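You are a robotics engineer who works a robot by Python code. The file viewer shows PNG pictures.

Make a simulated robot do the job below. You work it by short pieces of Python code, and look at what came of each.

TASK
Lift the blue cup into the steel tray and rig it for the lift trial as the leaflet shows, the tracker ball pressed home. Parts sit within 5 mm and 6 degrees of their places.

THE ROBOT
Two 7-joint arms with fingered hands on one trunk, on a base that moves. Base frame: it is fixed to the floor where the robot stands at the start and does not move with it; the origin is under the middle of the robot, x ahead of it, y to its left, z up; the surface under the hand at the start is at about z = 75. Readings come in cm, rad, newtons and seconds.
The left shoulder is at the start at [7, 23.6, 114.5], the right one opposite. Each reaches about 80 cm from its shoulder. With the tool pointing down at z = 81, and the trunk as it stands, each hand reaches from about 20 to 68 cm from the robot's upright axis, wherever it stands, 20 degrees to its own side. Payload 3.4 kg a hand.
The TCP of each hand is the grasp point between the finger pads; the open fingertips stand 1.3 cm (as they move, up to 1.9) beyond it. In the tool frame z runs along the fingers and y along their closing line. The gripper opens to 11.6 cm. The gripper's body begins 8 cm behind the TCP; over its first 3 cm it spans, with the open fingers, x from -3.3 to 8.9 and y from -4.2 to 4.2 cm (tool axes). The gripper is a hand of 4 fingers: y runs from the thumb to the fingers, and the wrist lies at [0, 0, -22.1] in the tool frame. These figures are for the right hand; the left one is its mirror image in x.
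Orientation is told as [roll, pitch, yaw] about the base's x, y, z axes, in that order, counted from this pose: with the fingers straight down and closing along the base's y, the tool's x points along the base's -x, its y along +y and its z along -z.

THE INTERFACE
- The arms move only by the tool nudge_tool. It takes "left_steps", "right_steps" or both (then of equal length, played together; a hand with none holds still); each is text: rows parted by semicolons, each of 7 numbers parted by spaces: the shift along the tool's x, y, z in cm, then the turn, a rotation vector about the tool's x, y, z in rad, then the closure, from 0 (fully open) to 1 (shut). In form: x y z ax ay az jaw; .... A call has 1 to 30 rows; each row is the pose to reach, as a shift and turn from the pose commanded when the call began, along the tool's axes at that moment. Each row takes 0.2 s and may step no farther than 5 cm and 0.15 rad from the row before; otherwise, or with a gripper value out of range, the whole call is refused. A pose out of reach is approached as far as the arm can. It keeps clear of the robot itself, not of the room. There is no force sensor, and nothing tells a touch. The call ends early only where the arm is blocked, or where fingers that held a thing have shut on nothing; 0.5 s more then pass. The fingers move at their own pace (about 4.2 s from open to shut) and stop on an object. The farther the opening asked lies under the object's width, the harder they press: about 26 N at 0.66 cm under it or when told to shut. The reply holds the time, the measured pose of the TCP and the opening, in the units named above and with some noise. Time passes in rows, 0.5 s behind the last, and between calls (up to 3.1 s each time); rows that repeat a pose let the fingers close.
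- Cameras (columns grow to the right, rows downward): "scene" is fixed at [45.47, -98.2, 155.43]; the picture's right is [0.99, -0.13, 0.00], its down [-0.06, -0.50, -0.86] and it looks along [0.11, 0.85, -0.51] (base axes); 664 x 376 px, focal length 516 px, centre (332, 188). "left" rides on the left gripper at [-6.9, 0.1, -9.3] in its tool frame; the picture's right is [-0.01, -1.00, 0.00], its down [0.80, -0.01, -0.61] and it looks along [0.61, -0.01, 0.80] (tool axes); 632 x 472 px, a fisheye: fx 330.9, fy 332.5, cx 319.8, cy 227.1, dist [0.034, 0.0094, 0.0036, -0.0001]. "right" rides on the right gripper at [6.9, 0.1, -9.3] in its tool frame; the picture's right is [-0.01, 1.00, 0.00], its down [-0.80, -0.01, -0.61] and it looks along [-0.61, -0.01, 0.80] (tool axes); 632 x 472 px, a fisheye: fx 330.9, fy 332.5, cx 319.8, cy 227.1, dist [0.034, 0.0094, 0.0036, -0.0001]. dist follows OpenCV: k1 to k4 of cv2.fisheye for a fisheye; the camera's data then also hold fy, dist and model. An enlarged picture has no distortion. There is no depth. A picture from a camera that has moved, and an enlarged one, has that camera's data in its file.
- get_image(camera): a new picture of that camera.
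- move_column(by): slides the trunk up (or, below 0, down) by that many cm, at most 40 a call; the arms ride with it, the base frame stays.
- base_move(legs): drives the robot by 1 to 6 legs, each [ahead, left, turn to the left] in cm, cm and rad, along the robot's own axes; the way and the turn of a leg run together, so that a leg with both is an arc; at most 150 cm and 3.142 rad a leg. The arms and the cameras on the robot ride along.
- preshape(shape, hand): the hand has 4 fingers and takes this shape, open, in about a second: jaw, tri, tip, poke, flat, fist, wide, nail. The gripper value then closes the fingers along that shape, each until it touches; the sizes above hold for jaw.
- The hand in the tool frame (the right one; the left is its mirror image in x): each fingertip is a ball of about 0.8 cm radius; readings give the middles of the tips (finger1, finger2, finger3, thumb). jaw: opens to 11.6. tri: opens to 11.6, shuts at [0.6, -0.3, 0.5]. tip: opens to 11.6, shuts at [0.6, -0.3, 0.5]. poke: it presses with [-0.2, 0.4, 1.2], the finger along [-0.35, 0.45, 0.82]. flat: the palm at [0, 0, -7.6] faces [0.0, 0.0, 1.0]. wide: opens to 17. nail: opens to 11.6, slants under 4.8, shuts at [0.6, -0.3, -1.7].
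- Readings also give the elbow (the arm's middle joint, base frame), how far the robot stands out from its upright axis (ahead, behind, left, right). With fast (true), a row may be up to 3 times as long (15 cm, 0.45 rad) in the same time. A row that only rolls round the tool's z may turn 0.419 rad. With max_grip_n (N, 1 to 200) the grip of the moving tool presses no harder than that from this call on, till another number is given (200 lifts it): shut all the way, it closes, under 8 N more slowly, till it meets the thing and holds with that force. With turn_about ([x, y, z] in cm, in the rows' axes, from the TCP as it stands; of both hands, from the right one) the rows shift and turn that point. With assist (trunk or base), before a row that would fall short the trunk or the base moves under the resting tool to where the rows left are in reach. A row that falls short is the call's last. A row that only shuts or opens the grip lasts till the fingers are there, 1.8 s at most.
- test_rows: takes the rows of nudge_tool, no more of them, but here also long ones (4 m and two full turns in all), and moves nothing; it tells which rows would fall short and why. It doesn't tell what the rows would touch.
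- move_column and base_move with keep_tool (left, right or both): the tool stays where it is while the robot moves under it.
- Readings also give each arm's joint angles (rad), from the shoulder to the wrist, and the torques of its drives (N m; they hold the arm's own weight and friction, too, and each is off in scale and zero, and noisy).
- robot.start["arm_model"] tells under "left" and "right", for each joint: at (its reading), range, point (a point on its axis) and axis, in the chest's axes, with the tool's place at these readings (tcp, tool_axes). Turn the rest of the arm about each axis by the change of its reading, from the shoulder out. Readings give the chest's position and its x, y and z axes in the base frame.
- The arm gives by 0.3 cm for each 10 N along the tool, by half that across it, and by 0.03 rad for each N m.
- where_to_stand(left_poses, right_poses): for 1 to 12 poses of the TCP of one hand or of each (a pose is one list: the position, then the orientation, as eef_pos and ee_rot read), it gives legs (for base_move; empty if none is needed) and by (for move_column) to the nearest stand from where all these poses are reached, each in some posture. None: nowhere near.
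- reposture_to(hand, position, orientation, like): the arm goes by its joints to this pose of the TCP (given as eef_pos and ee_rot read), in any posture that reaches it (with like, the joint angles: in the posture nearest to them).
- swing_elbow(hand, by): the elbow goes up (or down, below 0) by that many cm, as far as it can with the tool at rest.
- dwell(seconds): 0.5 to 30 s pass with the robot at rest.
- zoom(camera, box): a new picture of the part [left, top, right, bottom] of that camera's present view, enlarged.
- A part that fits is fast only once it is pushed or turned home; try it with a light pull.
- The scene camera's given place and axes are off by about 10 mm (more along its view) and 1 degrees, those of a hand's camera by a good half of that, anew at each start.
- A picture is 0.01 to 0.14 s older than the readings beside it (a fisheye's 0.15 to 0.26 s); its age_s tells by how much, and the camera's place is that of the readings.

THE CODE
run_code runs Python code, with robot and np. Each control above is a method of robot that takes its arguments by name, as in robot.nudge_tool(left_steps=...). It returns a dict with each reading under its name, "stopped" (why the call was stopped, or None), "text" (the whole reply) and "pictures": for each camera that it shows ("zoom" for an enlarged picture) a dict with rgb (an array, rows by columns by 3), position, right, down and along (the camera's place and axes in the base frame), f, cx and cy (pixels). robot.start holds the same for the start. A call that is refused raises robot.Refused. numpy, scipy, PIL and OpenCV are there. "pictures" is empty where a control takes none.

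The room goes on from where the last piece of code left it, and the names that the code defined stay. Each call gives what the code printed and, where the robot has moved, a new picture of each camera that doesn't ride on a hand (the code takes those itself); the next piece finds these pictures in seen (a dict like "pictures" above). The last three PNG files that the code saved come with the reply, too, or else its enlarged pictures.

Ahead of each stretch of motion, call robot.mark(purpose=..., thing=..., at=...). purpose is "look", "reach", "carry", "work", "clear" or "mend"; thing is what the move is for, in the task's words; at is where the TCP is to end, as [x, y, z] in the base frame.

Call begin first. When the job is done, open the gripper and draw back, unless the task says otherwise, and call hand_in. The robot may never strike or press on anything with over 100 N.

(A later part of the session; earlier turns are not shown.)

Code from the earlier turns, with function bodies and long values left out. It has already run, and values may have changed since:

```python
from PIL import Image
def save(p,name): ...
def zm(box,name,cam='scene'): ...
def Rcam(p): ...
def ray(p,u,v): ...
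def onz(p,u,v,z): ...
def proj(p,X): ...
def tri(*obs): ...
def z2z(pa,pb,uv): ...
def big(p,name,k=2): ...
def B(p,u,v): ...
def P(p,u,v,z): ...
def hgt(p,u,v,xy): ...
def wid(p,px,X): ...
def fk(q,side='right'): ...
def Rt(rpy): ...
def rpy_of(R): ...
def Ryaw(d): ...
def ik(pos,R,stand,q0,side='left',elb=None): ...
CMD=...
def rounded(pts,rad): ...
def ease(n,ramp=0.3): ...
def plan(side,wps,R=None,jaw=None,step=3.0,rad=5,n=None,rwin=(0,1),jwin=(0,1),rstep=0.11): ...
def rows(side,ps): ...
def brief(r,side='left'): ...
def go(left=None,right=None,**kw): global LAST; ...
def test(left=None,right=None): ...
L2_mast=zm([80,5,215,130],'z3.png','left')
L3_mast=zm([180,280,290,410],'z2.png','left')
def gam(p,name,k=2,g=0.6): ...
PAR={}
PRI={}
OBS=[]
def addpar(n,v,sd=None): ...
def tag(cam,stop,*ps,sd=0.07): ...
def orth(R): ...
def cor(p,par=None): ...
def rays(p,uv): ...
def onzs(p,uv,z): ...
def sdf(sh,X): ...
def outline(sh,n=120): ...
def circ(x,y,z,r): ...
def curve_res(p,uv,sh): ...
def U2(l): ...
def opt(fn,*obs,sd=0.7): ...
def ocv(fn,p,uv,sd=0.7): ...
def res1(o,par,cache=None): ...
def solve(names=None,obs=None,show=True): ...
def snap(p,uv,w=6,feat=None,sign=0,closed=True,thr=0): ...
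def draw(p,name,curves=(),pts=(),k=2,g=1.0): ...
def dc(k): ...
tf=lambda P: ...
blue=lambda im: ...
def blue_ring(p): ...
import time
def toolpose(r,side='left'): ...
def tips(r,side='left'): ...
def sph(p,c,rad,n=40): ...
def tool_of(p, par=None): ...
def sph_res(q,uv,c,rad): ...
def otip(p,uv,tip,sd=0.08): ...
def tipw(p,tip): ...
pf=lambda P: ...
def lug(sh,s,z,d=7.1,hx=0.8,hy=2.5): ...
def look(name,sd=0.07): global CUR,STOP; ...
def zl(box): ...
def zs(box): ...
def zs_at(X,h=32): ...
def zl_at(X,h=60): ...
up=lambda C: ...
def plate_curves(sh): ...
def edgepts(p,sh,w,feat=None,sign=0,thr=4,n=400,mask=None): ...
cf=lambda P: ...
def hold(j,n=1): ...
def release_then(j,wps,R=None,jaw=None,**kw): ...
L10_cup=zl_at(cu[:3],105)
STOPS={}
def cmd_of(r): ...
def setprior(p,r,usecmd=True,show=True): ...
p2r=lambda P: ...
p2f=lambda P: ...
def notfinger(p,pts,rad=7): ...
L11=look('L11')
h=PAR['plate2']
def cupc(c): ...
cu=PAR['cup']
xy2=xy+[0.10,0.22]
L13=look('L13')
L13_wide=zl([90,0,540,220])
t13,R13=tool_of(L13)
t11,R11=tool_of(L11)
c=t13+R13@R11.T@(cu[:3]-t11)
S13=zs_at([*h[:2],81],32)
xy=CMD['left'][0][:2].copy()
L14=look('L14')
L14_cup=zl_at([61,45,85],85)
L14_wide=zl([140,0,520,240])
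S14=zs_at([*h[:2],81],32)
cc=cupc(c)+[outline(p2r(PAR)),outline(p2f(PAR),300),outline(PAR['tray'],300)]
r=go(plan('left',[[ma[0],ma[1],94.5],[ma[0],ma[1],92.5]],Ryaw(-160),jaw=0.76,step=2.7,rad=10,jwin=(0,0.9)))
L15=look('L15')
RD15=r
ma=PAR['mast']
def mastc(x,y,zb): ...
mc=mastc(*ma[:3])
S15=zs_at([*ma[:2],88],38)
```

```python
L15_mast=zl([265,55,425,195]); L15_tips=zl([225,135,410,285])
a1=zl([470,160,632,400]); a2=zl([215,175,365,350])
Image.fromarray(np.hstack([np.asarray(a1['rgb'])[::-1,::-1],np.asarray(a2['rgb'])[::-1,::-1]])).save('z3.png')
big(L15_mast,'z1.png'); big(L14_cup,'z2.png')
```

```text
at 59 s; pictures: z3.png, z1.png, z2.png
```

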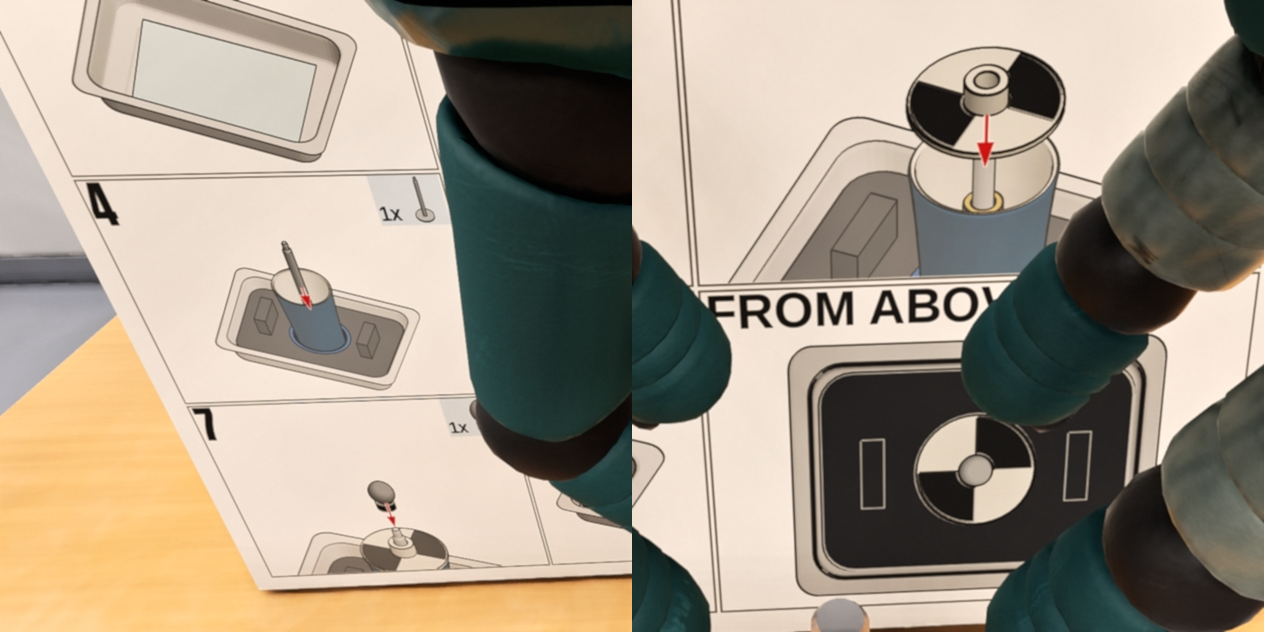

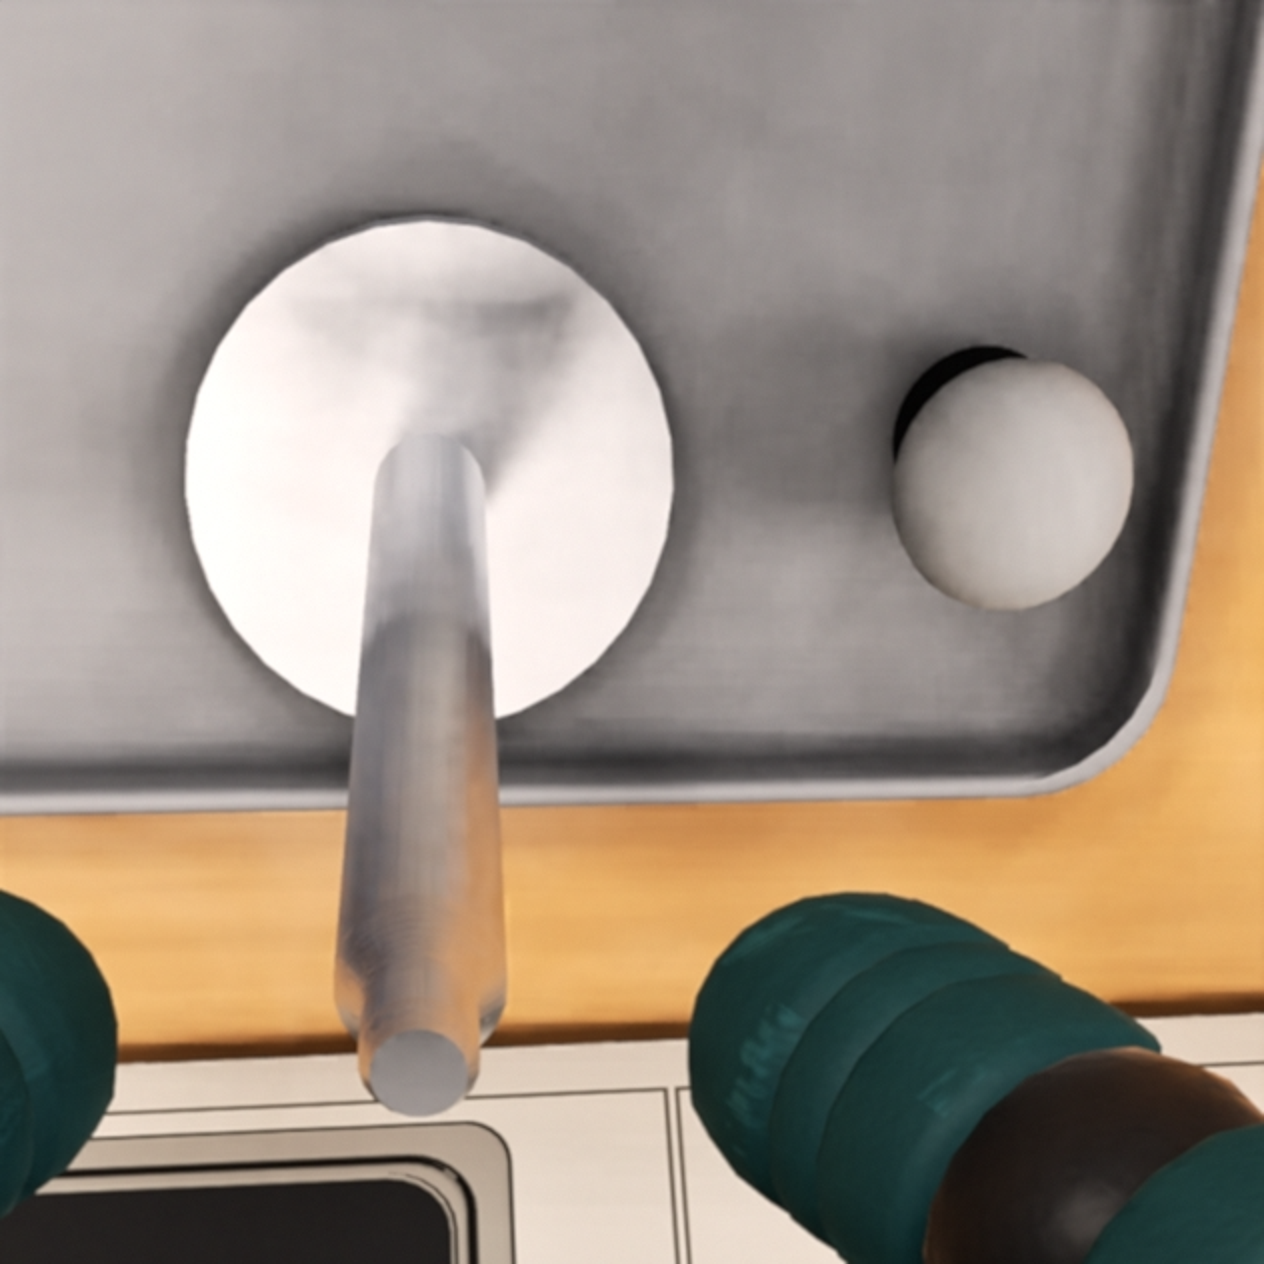

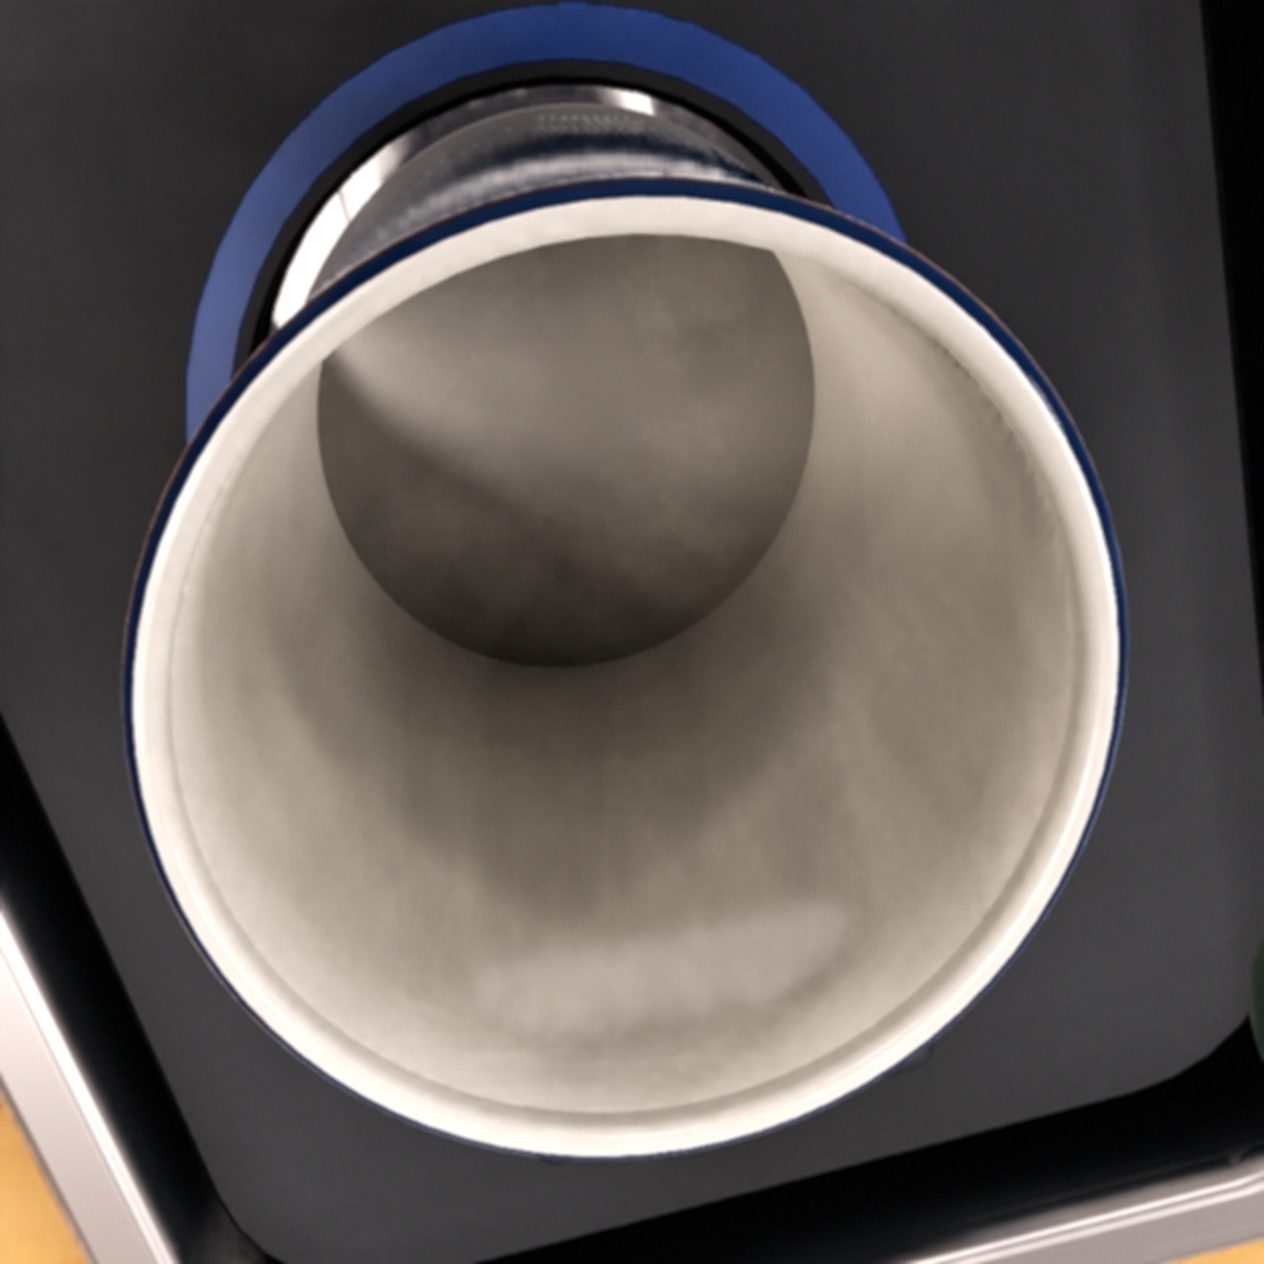

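```python
opt(lambda P:P['mast'][[0,1,3]],(L15_mast,419,1073)); opt(lambda P:P['ball'],(L15_mast,1012,486))
addpar('mr',[2.7]); mbf=lambda P:circ(*P['mast'][:3],P['mr'][0])
for p in (L15_mast,L2_mast):
    a_=edgepts(p,mbf(PAR),6,lambda im:im.mean(2),-1,8,n=60); ocv(mbf,p,a_,sd=0.8)
addpar('cup2',[60.95,45.0,85.9]); c2f=lambda P:circ(*P['cup2'],P['cup'][3])
ocv(c2f,L14_cup,U2([121,690,1130,640,640,177,610,1160,307,299,908,246,190,440,1052,386,230,997,1020,960,400,1118,850,1097]),sd=1.5)
addpar('cfl',[9.92,2.93]); flf=lambda P:circ(P['cup2'][0],P['cup2'][1],P['cup2'][2]-P['cfl'][0],P['cfl'][1])
ocv(flf,L14_cup,U2([318,405,815,395,560,666,345,525,782,520,420,621,700,618,778,255]),sd=1.2)
ocv(lambda P:circ(P['cup'][0],P['cup'][1],P['cup'][2]-P['cfl'][0],P['cfl'][1]),L10_cup,U2([446,290,901,290,675,529,500,440,850,432,590,508,770,503]),sd=2)
ocv(c2f,S14,U2([515,208,826,208,670,141,670,279]),sd=1)
pt=edgepts(L14_wide,PAR['tray'],5,lambda im:im[...,0]-im[...,2],1,4,n=160); ocv(tf,L14_wide,pt,sd=1.0)
addpar('plate3',PAR['plate2'][[0,1,3]]); p3f=lambda P:(P['plate3'][0],P['plate3'][1],P['plate2'][2]-0.02,P['plate3'][2])+p2f(P)[4:]
pp=notfinger(L14_wide,edgepts(L14_wide,p3f(PAR),5,lambda im:np.minimum(im.mean(2),75),-1,3,n=160),4); ocv(p3f,L14_wide,pp,sd=0.6)
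ft15=RD15['left_fingertips']
otip(L15_mast,U2([689,1050,705,980,770,918,855,891,930,907,712,1128]),[-1.9,-2.25,0.48],sd=0.06)
t=time.time();solve(show=['m_left','m_scene','cup2','cfl','plate2','plate3','tray','mast','mr','ball','s_L14','s_L15']);print(time.time()-t)
print([round(float(np.sqrt(np.mean(res1(o,PAR)**2))),2) for o in OBS[-11:]])
for k,(p,r_) in STOPS.items(): print(k,tool_of(p)[0]-cmd_of(r_)[0])
t15,R15=tool_of(L15); ma=PAR['mast']; print('mast top in tool',R15.T@(ma[[0,1,3]]-t15))
draw(L15_tips,'z1.png',mastc(*ma[:3])+[sph(L15,t15+R15@np.array(f),0.8,80) for f in ft15],g=0.7)
```

```text
cost 105.6 n 1867
m_scene [-0.6836 -0.328   0.4633  0.0075  0.0108 -0.0007] +- [0.13  0.124 0.164 0.001 0.001 0.001]
m_left [ 0.2643  0.0012 -0.7408  0.003  -0.0082  0.0031] +- [0.023 0.022 0.033 0.001 0.001 0.001]
mast [85.6857 18.5868 75.7165 88.8695] +- [0.042 0.043 0.067 0.051]
ball [83.1927 24.0528 77.3337] +- [0.04  0.052 0.061]
tray [60.9673 45.0591 78.0822  0.5833 12.7814  9.4891  1.5124] +- [0.04  0.043 0.048 0.002 0.025 0.018 0.09 ]
plate2 [60.8414 44.7654 76.8916  0.5736] +- [0.039 0.041 0.048 0.002]
s_L14 [-0.0334 -0.1535  0.0627  0.0009  0.0002 -0.0003] +- [0.045 0.043 0.037 0.001 0.001 0.002]
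s_L15 [-0.2229 -0.114   0.0014 -0.0012 -0.0001  0.0006] +- [0.04  0.037 0.049 0.001 0.001 0.002]
mr [2.6556] +- [0.008]
cup2 [60.915  44.9997 85.9038] +- [0.041 0.043 0.054]
cfl [10.0478  2.9521] +- [0.099 0.02 ]
plate3 [60.8772 44.8146  0.5743] +- [0.046 0.046 0.003]
7.794602155685425
[0.38, 0.38, 0.67, 0.32, 0.86, 0.56, 1.15, 0.51, 0.55, 0.3, 0.05]
L3 [0.028 0.078 0.242]
L4 [-0.038  0.079 -0.009]
L5 [-0.119  0.067 -0.092]
L6 [-0.12   0.038  0.059]
L7 [0.051 0.214 0.085]
L8 [-0.052  0.04   0.176]
L9 [-0.022  0.107  0.051]
L10 [ 0.169 -0.006 -0.02 ]
L11 [ 0.002  0.077 -0.002]
L12 [0.052 0.065 0.227]
L13 [-0.03   0.047  0.355]
L14 [0.02  0.084 0.079]
L15 [ 0.062  0.04  -0.016]
mast top in tool [-0.015 -0.068  3.615]
at 59 s; pictures: z1.png
```

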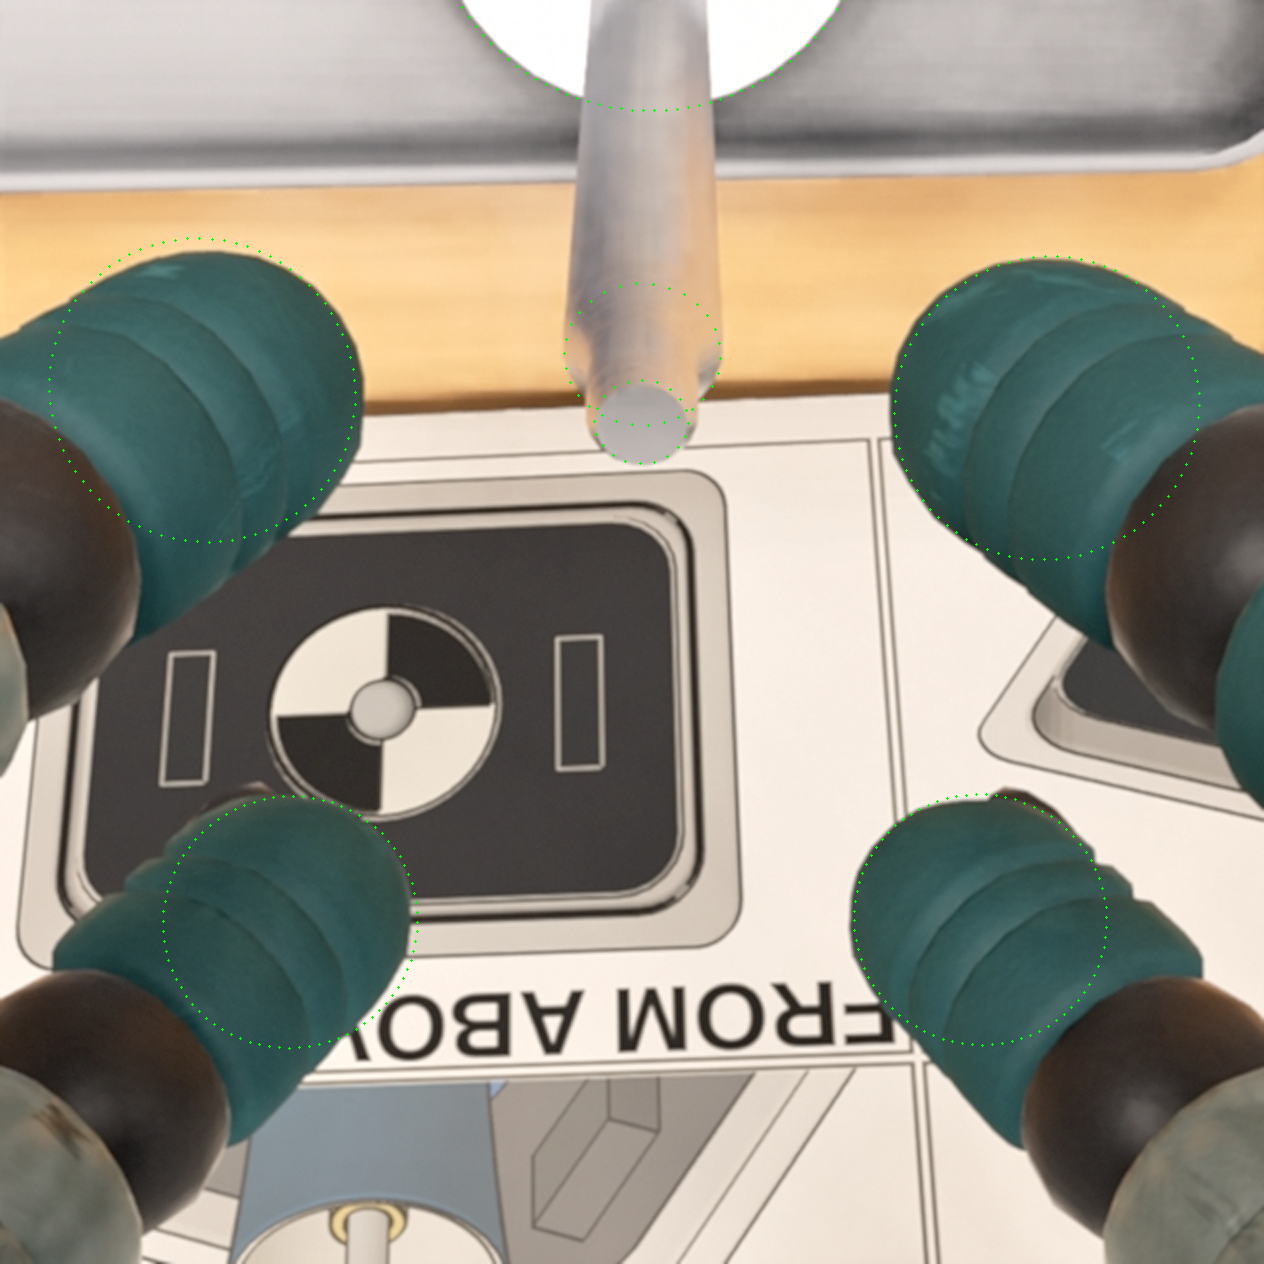

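```python
PIN=np.array([-1.88,0,0.48])
def tcp_for(X,R=None,off=(0,0,0),pin=None):
    R=CMD['left'][1] if R is None else R; return np.array(X,float)-R@(PIN if pin is None else np.array(pin))-np.array(off)
g=tcp_for([ma[0],ma[1],87.1],off=(0.05,0.05,0))
robot.mark(purpose='reach',thing='mast',at=[float(v) for v in g])
r=go(plan('left',[[*g[:2],90],g],step=1.4,rad=2))
L16=look('L16'); RD16=r; setprior(L16,r); L16_m=zl([240,70,440,260])
a_=edgepts(L16_m,mbf(PAR),10,lambda im:im.mean(2),-1,8,n=60); ocv(mbf,L16_m,a_,sd=0.8)
solve(['s_L16'],OBS[-1:])
t,R=tool_of(L16); print('mast in tool',R.T@([ma[0],ma[1],87.1]-t),r['left_fingertips'])
draw(L16_m,'z1.png',mastc(*ma[:3])+[sph(L16,t+R@np.array(f),0.8,80) for f in r['left_fingertips']],[a_],g=0.8)
S16=zs_at([*ma[:2],84],32); draw(S16,'z2.png',mastc(*ma[:3])+[sph(S16,t+R@np.array(f),0.8) for f in r['left_fingertips']])
```

```text
t 60.0 stopped None pos [87.36, 19.17, 87.78] rot [-0.001, 0.0, -2.798] w 2.79
   cmd [87.402 19.18  87.58 ] [ 0.     0.    -2.793] q [1.384, 0.628, -1.375, 1.002, 1.4, -1.557, -0.867] tq [18.13, 0.95, 5.46, 1.38, -0.13, -0.01, 0.01] elb [58.0, 27.29, 110.46] chest [27.4, -10.02, 114.68]
L16 cam-cmd [0.001 0.081 0.146] eef-cmd [-0.042 -0.01   0.2  ] rot cam [ 0.    -0.001 -0.008] rot eef [-0.001  0.    -0.005]
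cost 4.0 n 48
s_L16 [-0.0171 -0.0086 -0.1326  0.0004  0.0005  0.0002] +- [0.037 0.038 0.039 0.002 0.002 0.002]
mast in tool [-1.753  0.049  0.725] [[-1.9, 2.25, 0.49], [1.84, 2.14, 0.44], [1.86, -2.26, 0.52], [-1.84, -2.25, 0.45]]
at 60 s; pictures: scene, z1.png, z2.png
```

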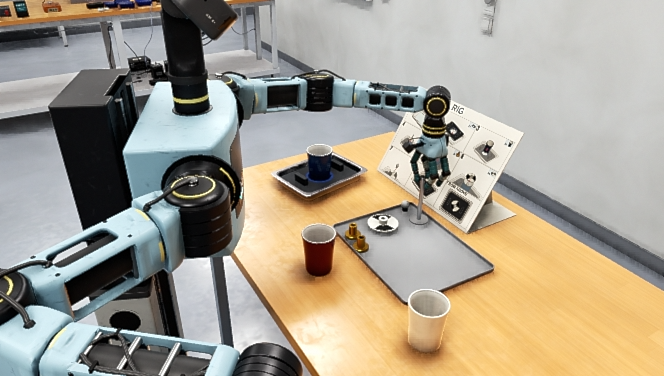

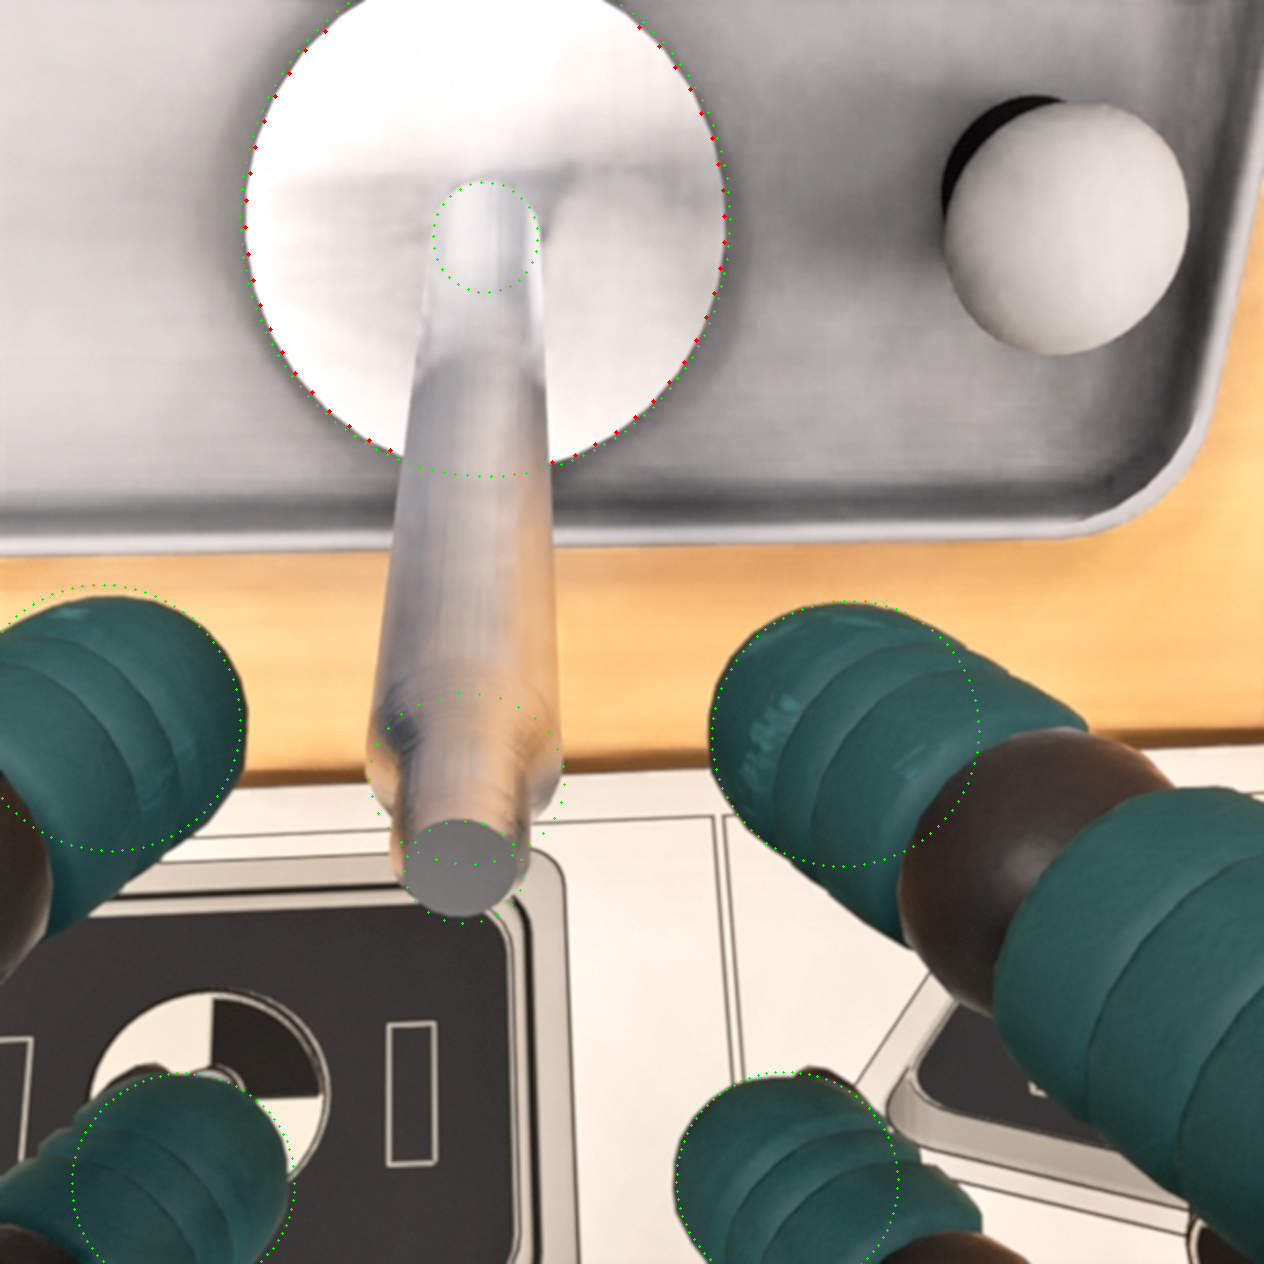

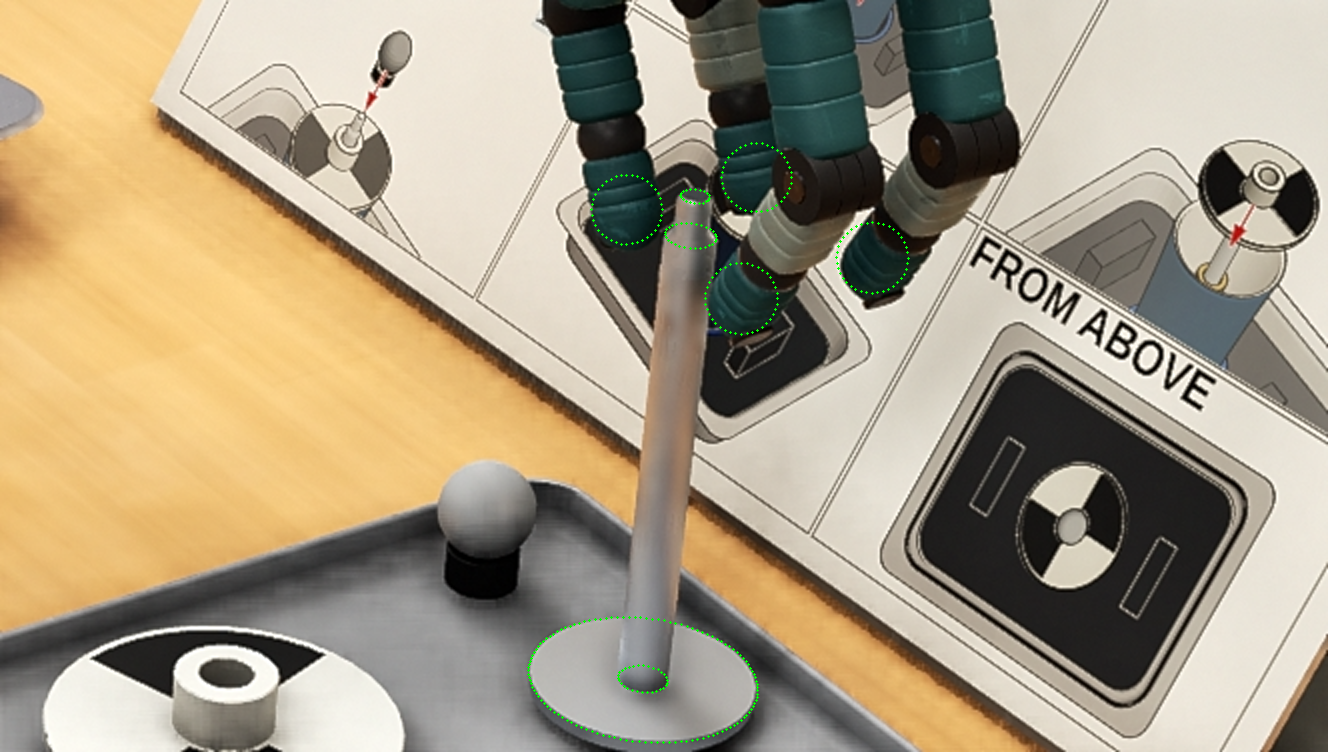

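```python
p=CMD['left'][0]+CMD['left'][1]@[0.08,0.04,0.22]; Rr=CMD['left'][1]
r=go([(p,Rr,0.80),(p,Rr,0.80),(p,Rr,0.96)],max_grip_n=12); print(r['left_fingertips'])
L17=look('L17'); RD17=r; setprior(L17,r); L17_m=zl([240,70,440,260])
t,R=tool_of(L17)
draw(L17_m,'z1.png',mastc(*ma[:3])+[sph(L17,t+R@np.array(f),0.8,80) for f in r['left_fingertips']],g=0.8)
S17=zs_at([*ma[:2],84],32); draw(S17,'z2.png',mastc(*ma[:3])+[sph(S17,t+R@np.array(f),0.8) for f in r['left_fingertips']])
```

```text
t 61.7 stopped None pos [87.6, 19.27, 87.56] rot [-0.001, 0.0, -2.798] w 0.89
   cmd [87.491 19.17  87.36 ] [ 0.     0.    -2.793] q [1.379, 0.625, -1.377, 0.991, 1.396, -1.552, -0.873] tq [19.36, 0.98, 5.46, 1.08, -0.02, -0.1, -0.01] elb [57.66, 27.59, 110.66] chest [27.4, -10.01, 114.68]
[[-1.95, 1.12, 0.4], [1.88, 0.6, 0.21], [1.84, -0.53, 0.19], [-1.96, -1.12, 0.38]]
L17 cam-cmd [0.022 0.065 0.027] eef-cmd [0.109 0.1   0.2  ] rot cam [ 0.001 -0.    -0.006] rot eef [-0.001  0.    -0.005]
at 62 s; pictures: scene, z1.png, z2.png
```

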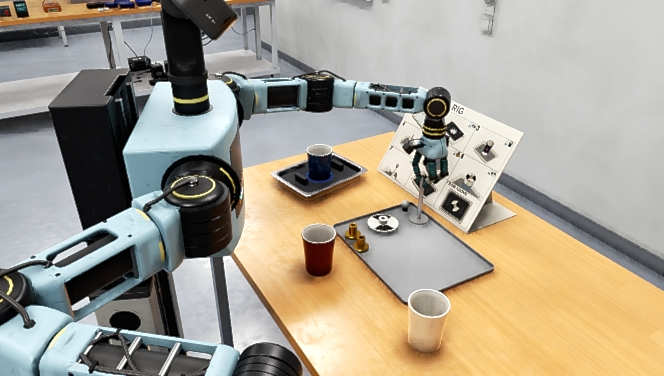

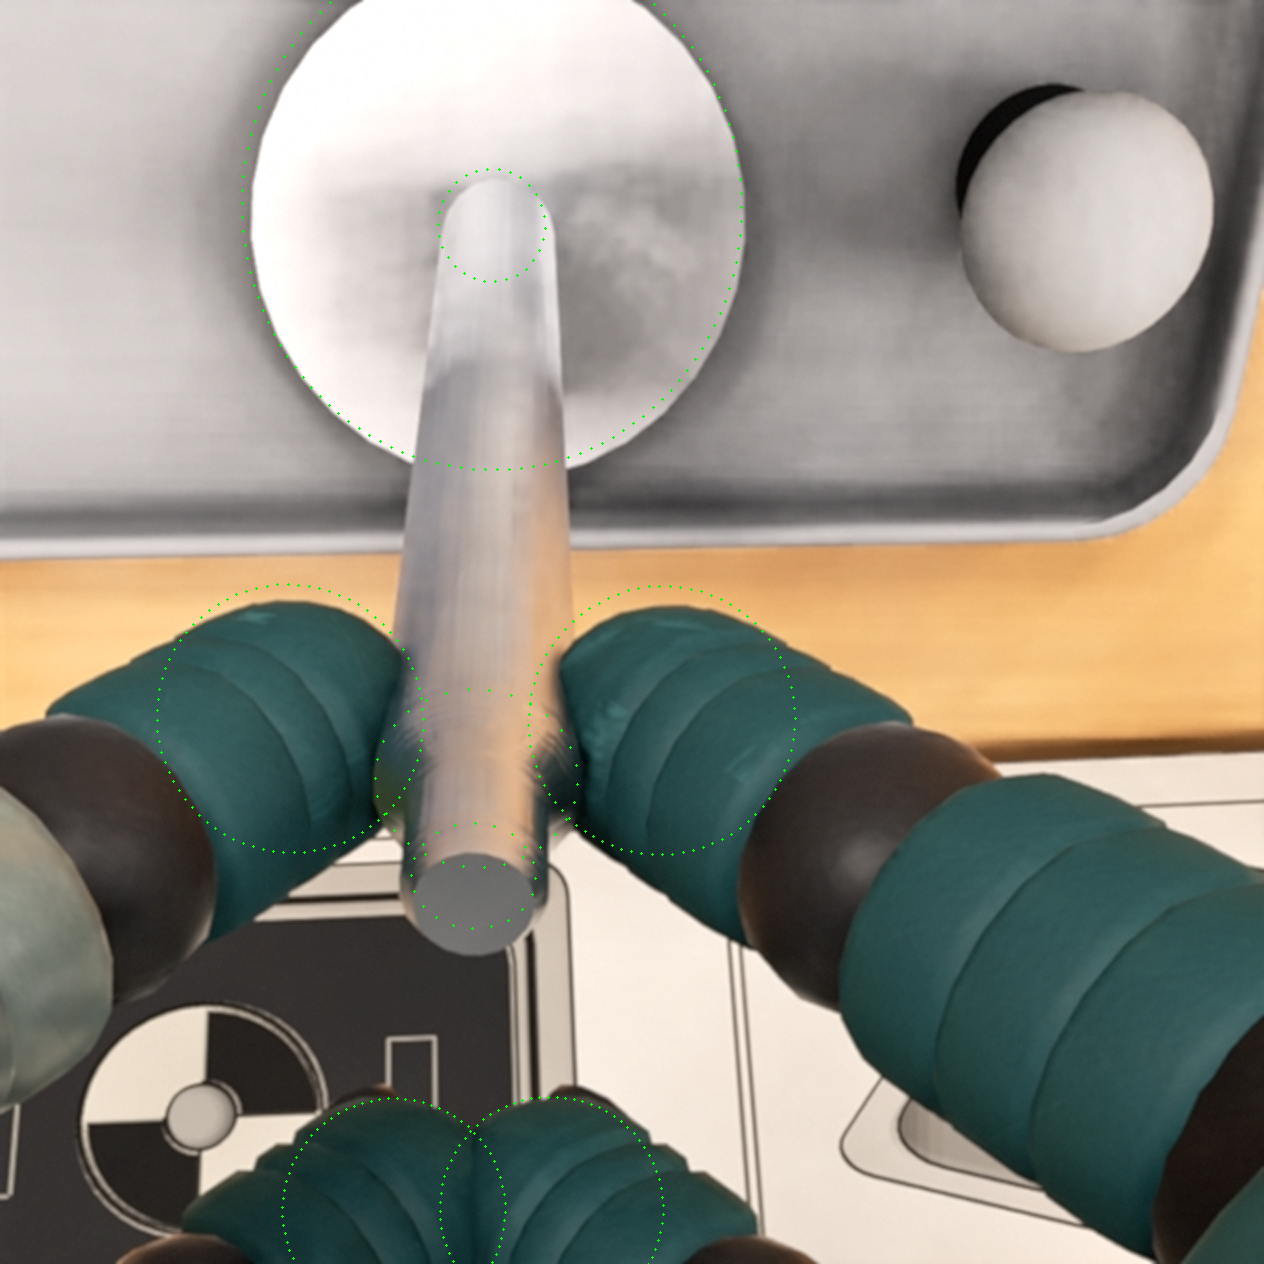

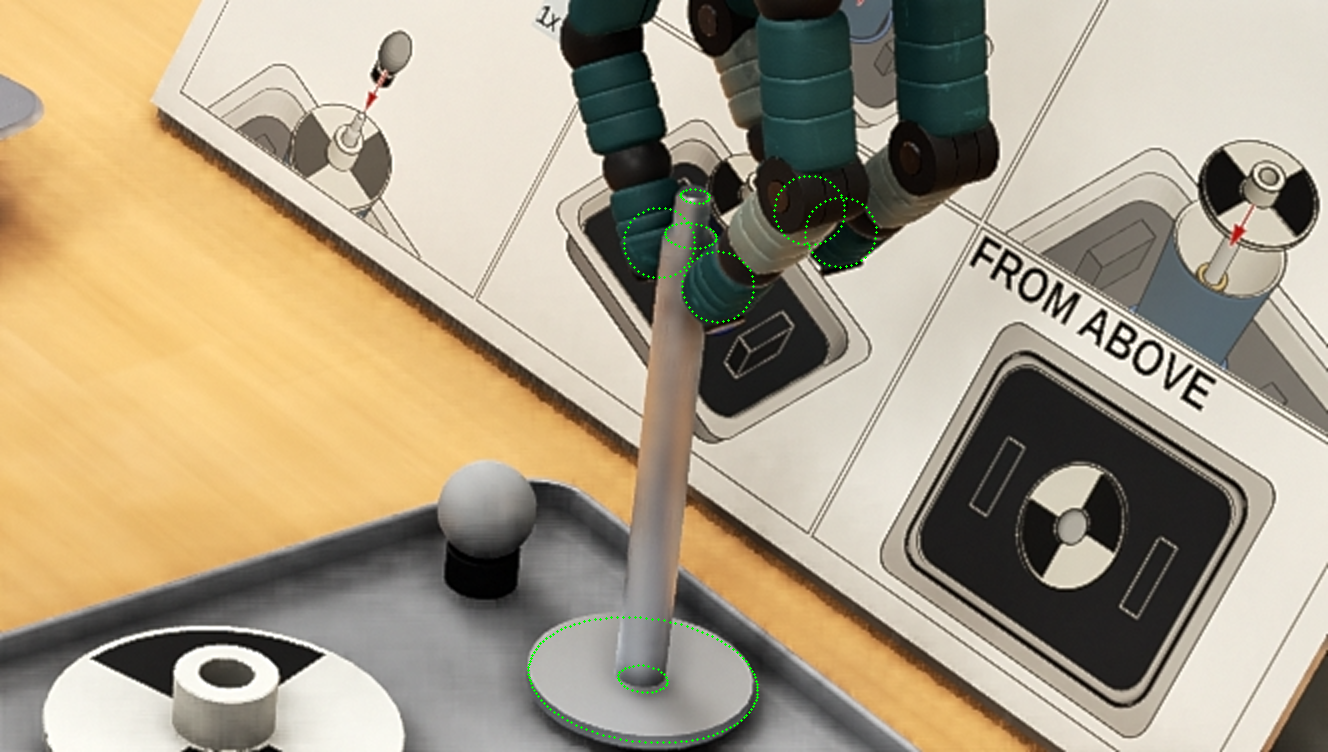

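```python
c2=PAR['cup2']; g=tcp_for([c2[0],c2[1],87.6],off=(0.03,0.06,0))
p0=CMD['left'][0]
ps=plan('left',[[*p0[:2],100.3],[*g[:2],100.6],[*g[:2],99.3]],step=2.4,rad=7)
test(ps)
robot.mark(purpose='carry',thing='mast into the blue cup',at=[float(v) for v in g])
r=go(ps); print(r['left_fingertips'])
L18=look('L18'); RD18=r; setprior(L18,r); L18_m=zl([240,70,440,260]); L18_wide=zl([180,0,470,200])
t,R=tool_of(L18); mb=t+R@[-1.87,0,11.7]
cc=mastc(*mb)+[outline(c2f(PAR)),outline(PAR['tray'],300),outline(p3f(PAR),300)]
draw(L18_wide,'z1.png',cc,g=0.8)
S18=zs_at([*c2[:2],92],36); draw(S18,'z2.png',cc)
```

```text
every row is in reach
left fingertips at the last pose, as now bent (base frame): [[61.3, 44.0, 99.0], [64.7, 45.8, 99.2], [64.3, 46.8, 99.2], [60.5, 46.1, 99.0]]
t 68.0 stopped None pos [62.58, 45.67, 99.58] rot [-0.005, -0.004, -2.79] w 0.89
   cmd [62.652 45.583 99.3  ] [ 0.     0.    -2.793] q [1.477, 1.717, -1.276, 1.655, 1.6, -1.773, -1.276] tq [6.16, 1.63, 6.78, 0.26, 0.02, -0.09, 0.03] elb [33.55, 41.04, 115.54] chest [27.38, -9.99, 114.64]
[[-1.95, 1.12, 0.4], [1.88, 0.6, 0.21], [1.84, -0.53, 0.19], [-1.96, -1.12, 0.38]]
L18 cam-cmd [-0.074  0.003  0.121] eef-cmd [-0.072  0.087  0.28 ] rot cam [-0.002 -0.004 -0.   ] rot eef [-0.005 -0.004  0.003]
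at 68 s; pictures: scene, z1.png, z2.png
```

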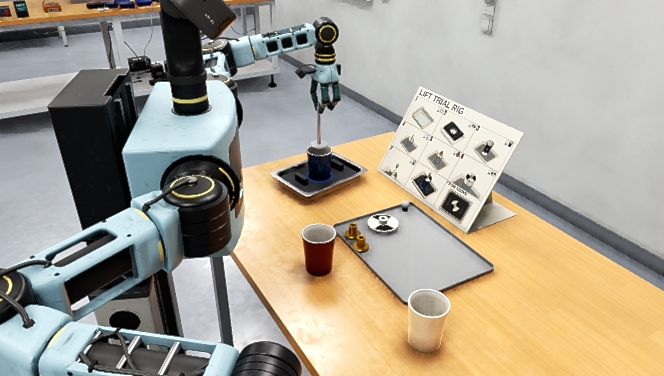

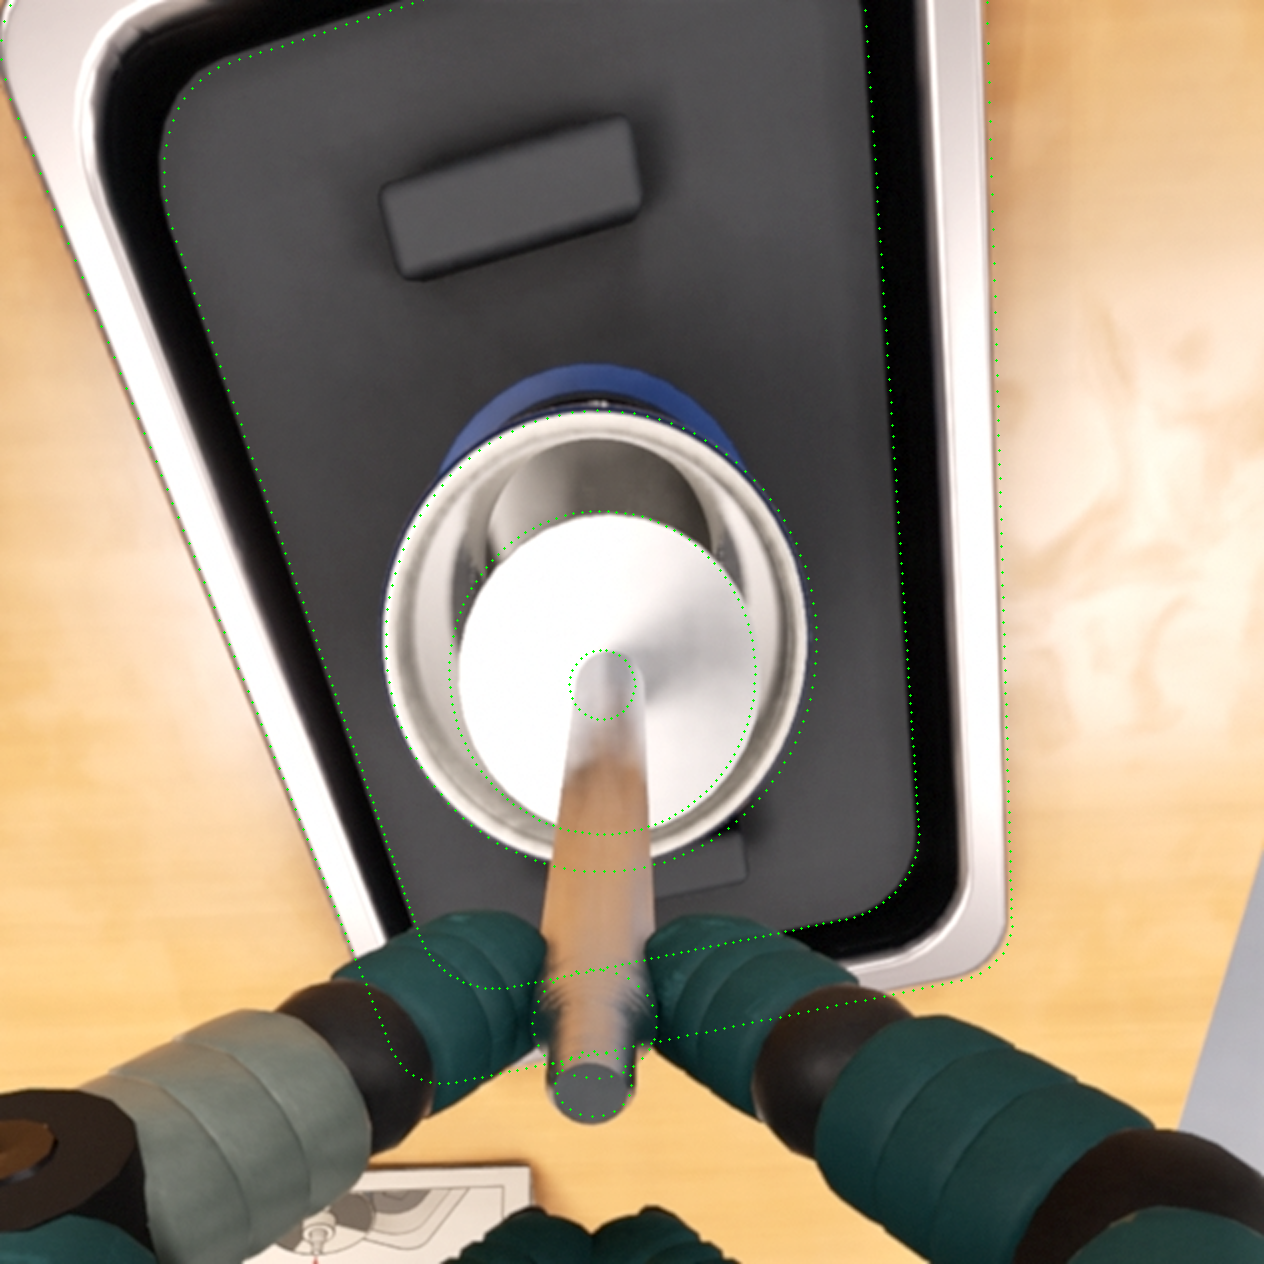

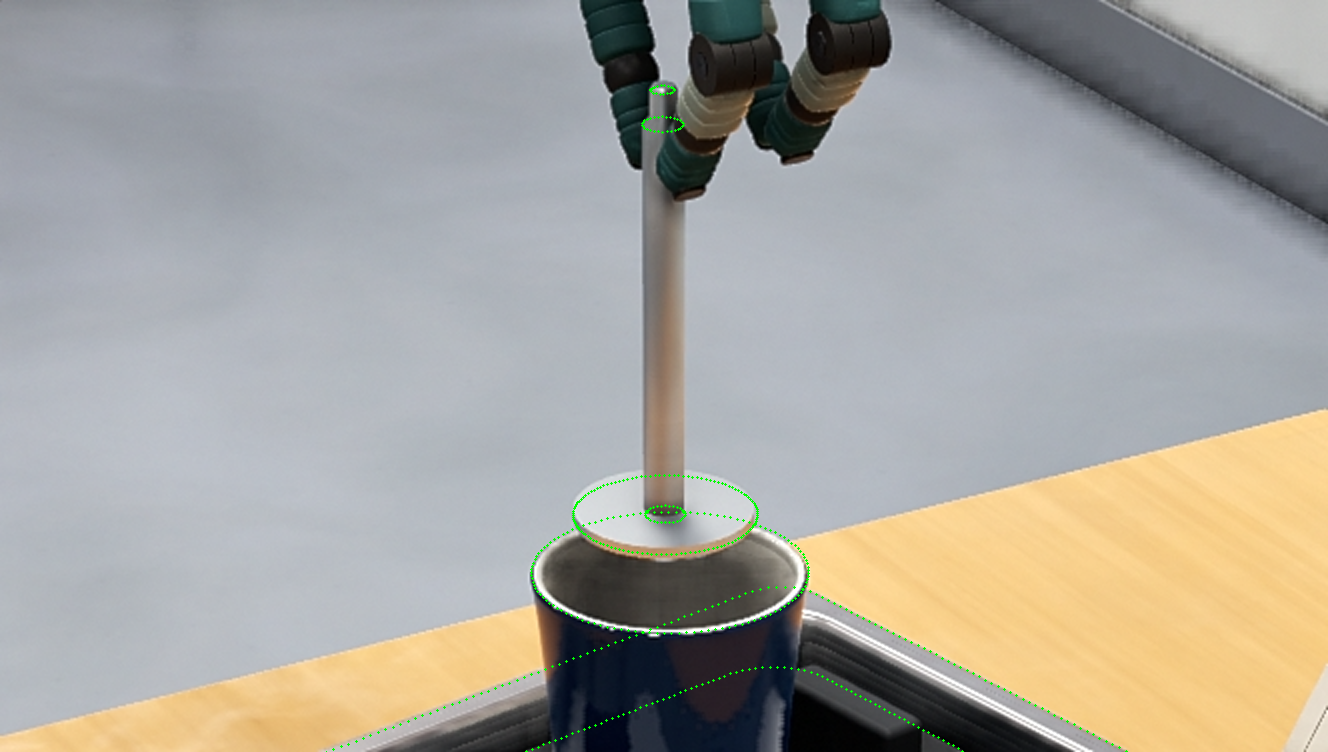

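```python
def mk_cv(fn,p,uv,sd=0.7): return dict(t='cv',fn=fn,p=p,uv=np.array(uv,float),sd=sd*max(1,np.sqrt(len(uv)/8)))
def mk_pt(fn,p,u,v,sd=0.7): return dict(t='pt',fn=fn,p=p,uv=U2([u,v]),sd=sd)
def trim(obs,names,lim=1.5,show=False):
    solve(names,obs,show=False)
    for o in obs:
        if o['t']=='cv':
            k=np.abs(res1(o,PAR))<lim
            if k.sum()>3: o['uv']=o['uv'][k]
    solve(names,obs,show=show)
def localize(p):
    n='s_'+p['stop']
    for w in (7,4):
        pp=notfinger(p,edgepts(p,p3f(PAR),w,lambda im:np.minimum(im.mean(2),75),-1,3,n=200),4)
        pt=edgepts(p,PAR['tray'],w,lambda im:im[...,0]-im[...,2],1,4,n=160)
        obs=[mk_cv(p3f,p,pp,0.5),mk_cv(tf,p,pt,1.2)]; trim(obs,[n])
    r=STOPS[p['stop']][1]; t,R=tool_of(STOPS[p['stop']][0])
    print('loc',[len(o['uv']) for o in obs],[round(float(np.std(res1(o,PAR))),2) for o in obs],'tool',t,'-cmd',t-cmd_of(r)[0],'rpy',rpy_of(R))
    return t,R
t,R=localize(L18_wide)
addpar('tmp',t+R@[-1.87,-0.1,11.6]); f_=lambda P:circ(*P['tmp'],P['mr'][0])
a_=edgepts(L18_wide,f_(PAR),6,lambda im:im.mean(2),-1,3,n=60)
trim([mk_cv(f_,L18_wide,a_),mk_cv(f_,S18,U2([573,508,755,508,664,547,620,474]),1)],['tmp'],show=True)
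print('top',tri(B(cor(L18_wide),592,1093),B(cor(S18),663,86)))
mb=PAR.pop('tmp'); print('foot-cup',mb[:2]-c2[:2],'foot below tcp',t[2]-mb[2])
draw(L18_wide,'z1.png',mastc(*mb)+[outline(c2f(PAR)),outline(p3f(PAR),300)],[a_],k=1)
q=cor(L3_mast); print('foot thickness',hgt(q,640,93,onz(*B(q,632,117),PAR['mast'][2])[:2]))
```

```text
loc [133, 71] [0.3, 0.5] tool [62.607 45.698 99.496] -cmd [-0.044  0.115  0.196] rpy [-0.003 -0.003 -2.791]
cost 1.3 n 51
tmp [60.7579 45.2042 87.8984] +- [0.013 0.012 0.039]
top (array([ 60.835,  45.066, 100.973]), [0.02, 0.02])
foot-cup [-0.157  0.205] foot below tcp 11.597967852744489
foot thickness [86.091 16.026 75.349]
at 68 s; pictures: z1.png
```

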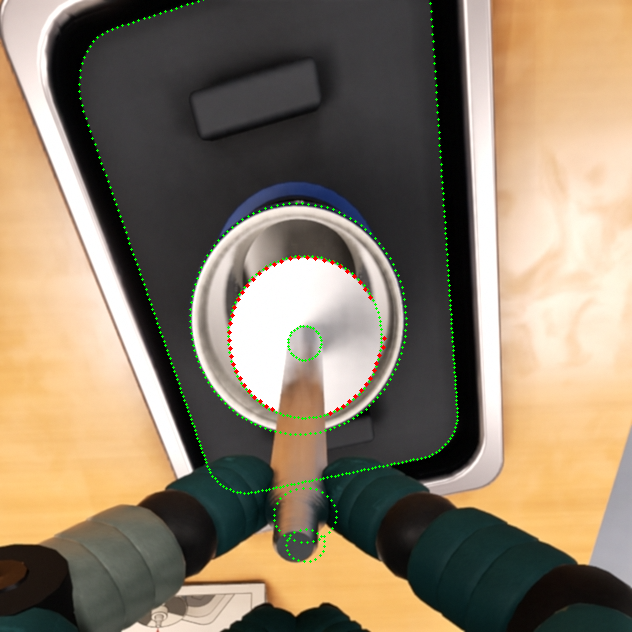

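```python
xy=CMD['left'][0][:2]+[0.14,-0.17]
r=go(plan('left',[[*xy,97.5],[*xy,88.2]],step=1.3,rad=1))
L19=look('L19'); RD19=r; setprior(L19,r); L19_m=zl([240,55,400,240]); L19_wide=zl([100,0,540,200])
t,R=localize(L19_wide); S19=zs_at([*c2[:2],86],32)
addpar('tmp',t+R@[-1.87,-0.1,11.6],[1,1,0.03])
a_=edgepts(L19_m,f_(PAR),8,lambda im:im.mean(2),-1,2,n=60)
trim([mk_cv(f_,L19_m,a_)],['tmp'],show=True); mb=PAR.pop('tmp'); PRI.pop('tmp'); print('foot-cup',mb[:2]-c2[:2])
cc=mastc(*mb)+[outline(c2f(PAR)),outline(flf(PAR))]
draw(L19_m,'z1.png',cc,[a_],g=0.8); draw(S19,'z2.png',cc)
```

```text
t 70.8 stopped None pos [62.71, 45.54, 88.36] rot [-0.003, -0.005, -2.79] w 0.89
   cmd [62.792 45.413 88.2  ] [ 0.     0.    -2.793] q [1.306, 1.728, -1.464, 1.674, 1.595, -1.417, -1.272] tq [5.62, 2.51, 6.68, -0.72, -0.04, -0.05, -0.05] elb [32.73, 41.21, 115.46] chest [27.38, -9.99, 114.64]
L19 cam-cmd [-0.039  0.14   0.282] eef-cmd [-0.082  0.127  0.16 ] rot cam [-0.001 -0.004 -0.001] rot eef [-0.003 -0.005  0.003]
loc [145, 90] [0.25, 0.57] tool [62.713 45.522 88.418] -cmd [-0.079  0.109  0.218] rpy [-0.001 -0.005 -2.792]
cost 1.4 n 44
tmp [60.8322 45.0001 76.8389] +- [0.01  0.007 0.025]
foot-cup [-0.083  0.   ]
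at 71 s; pictures: scene, z1.png, z2.png
```

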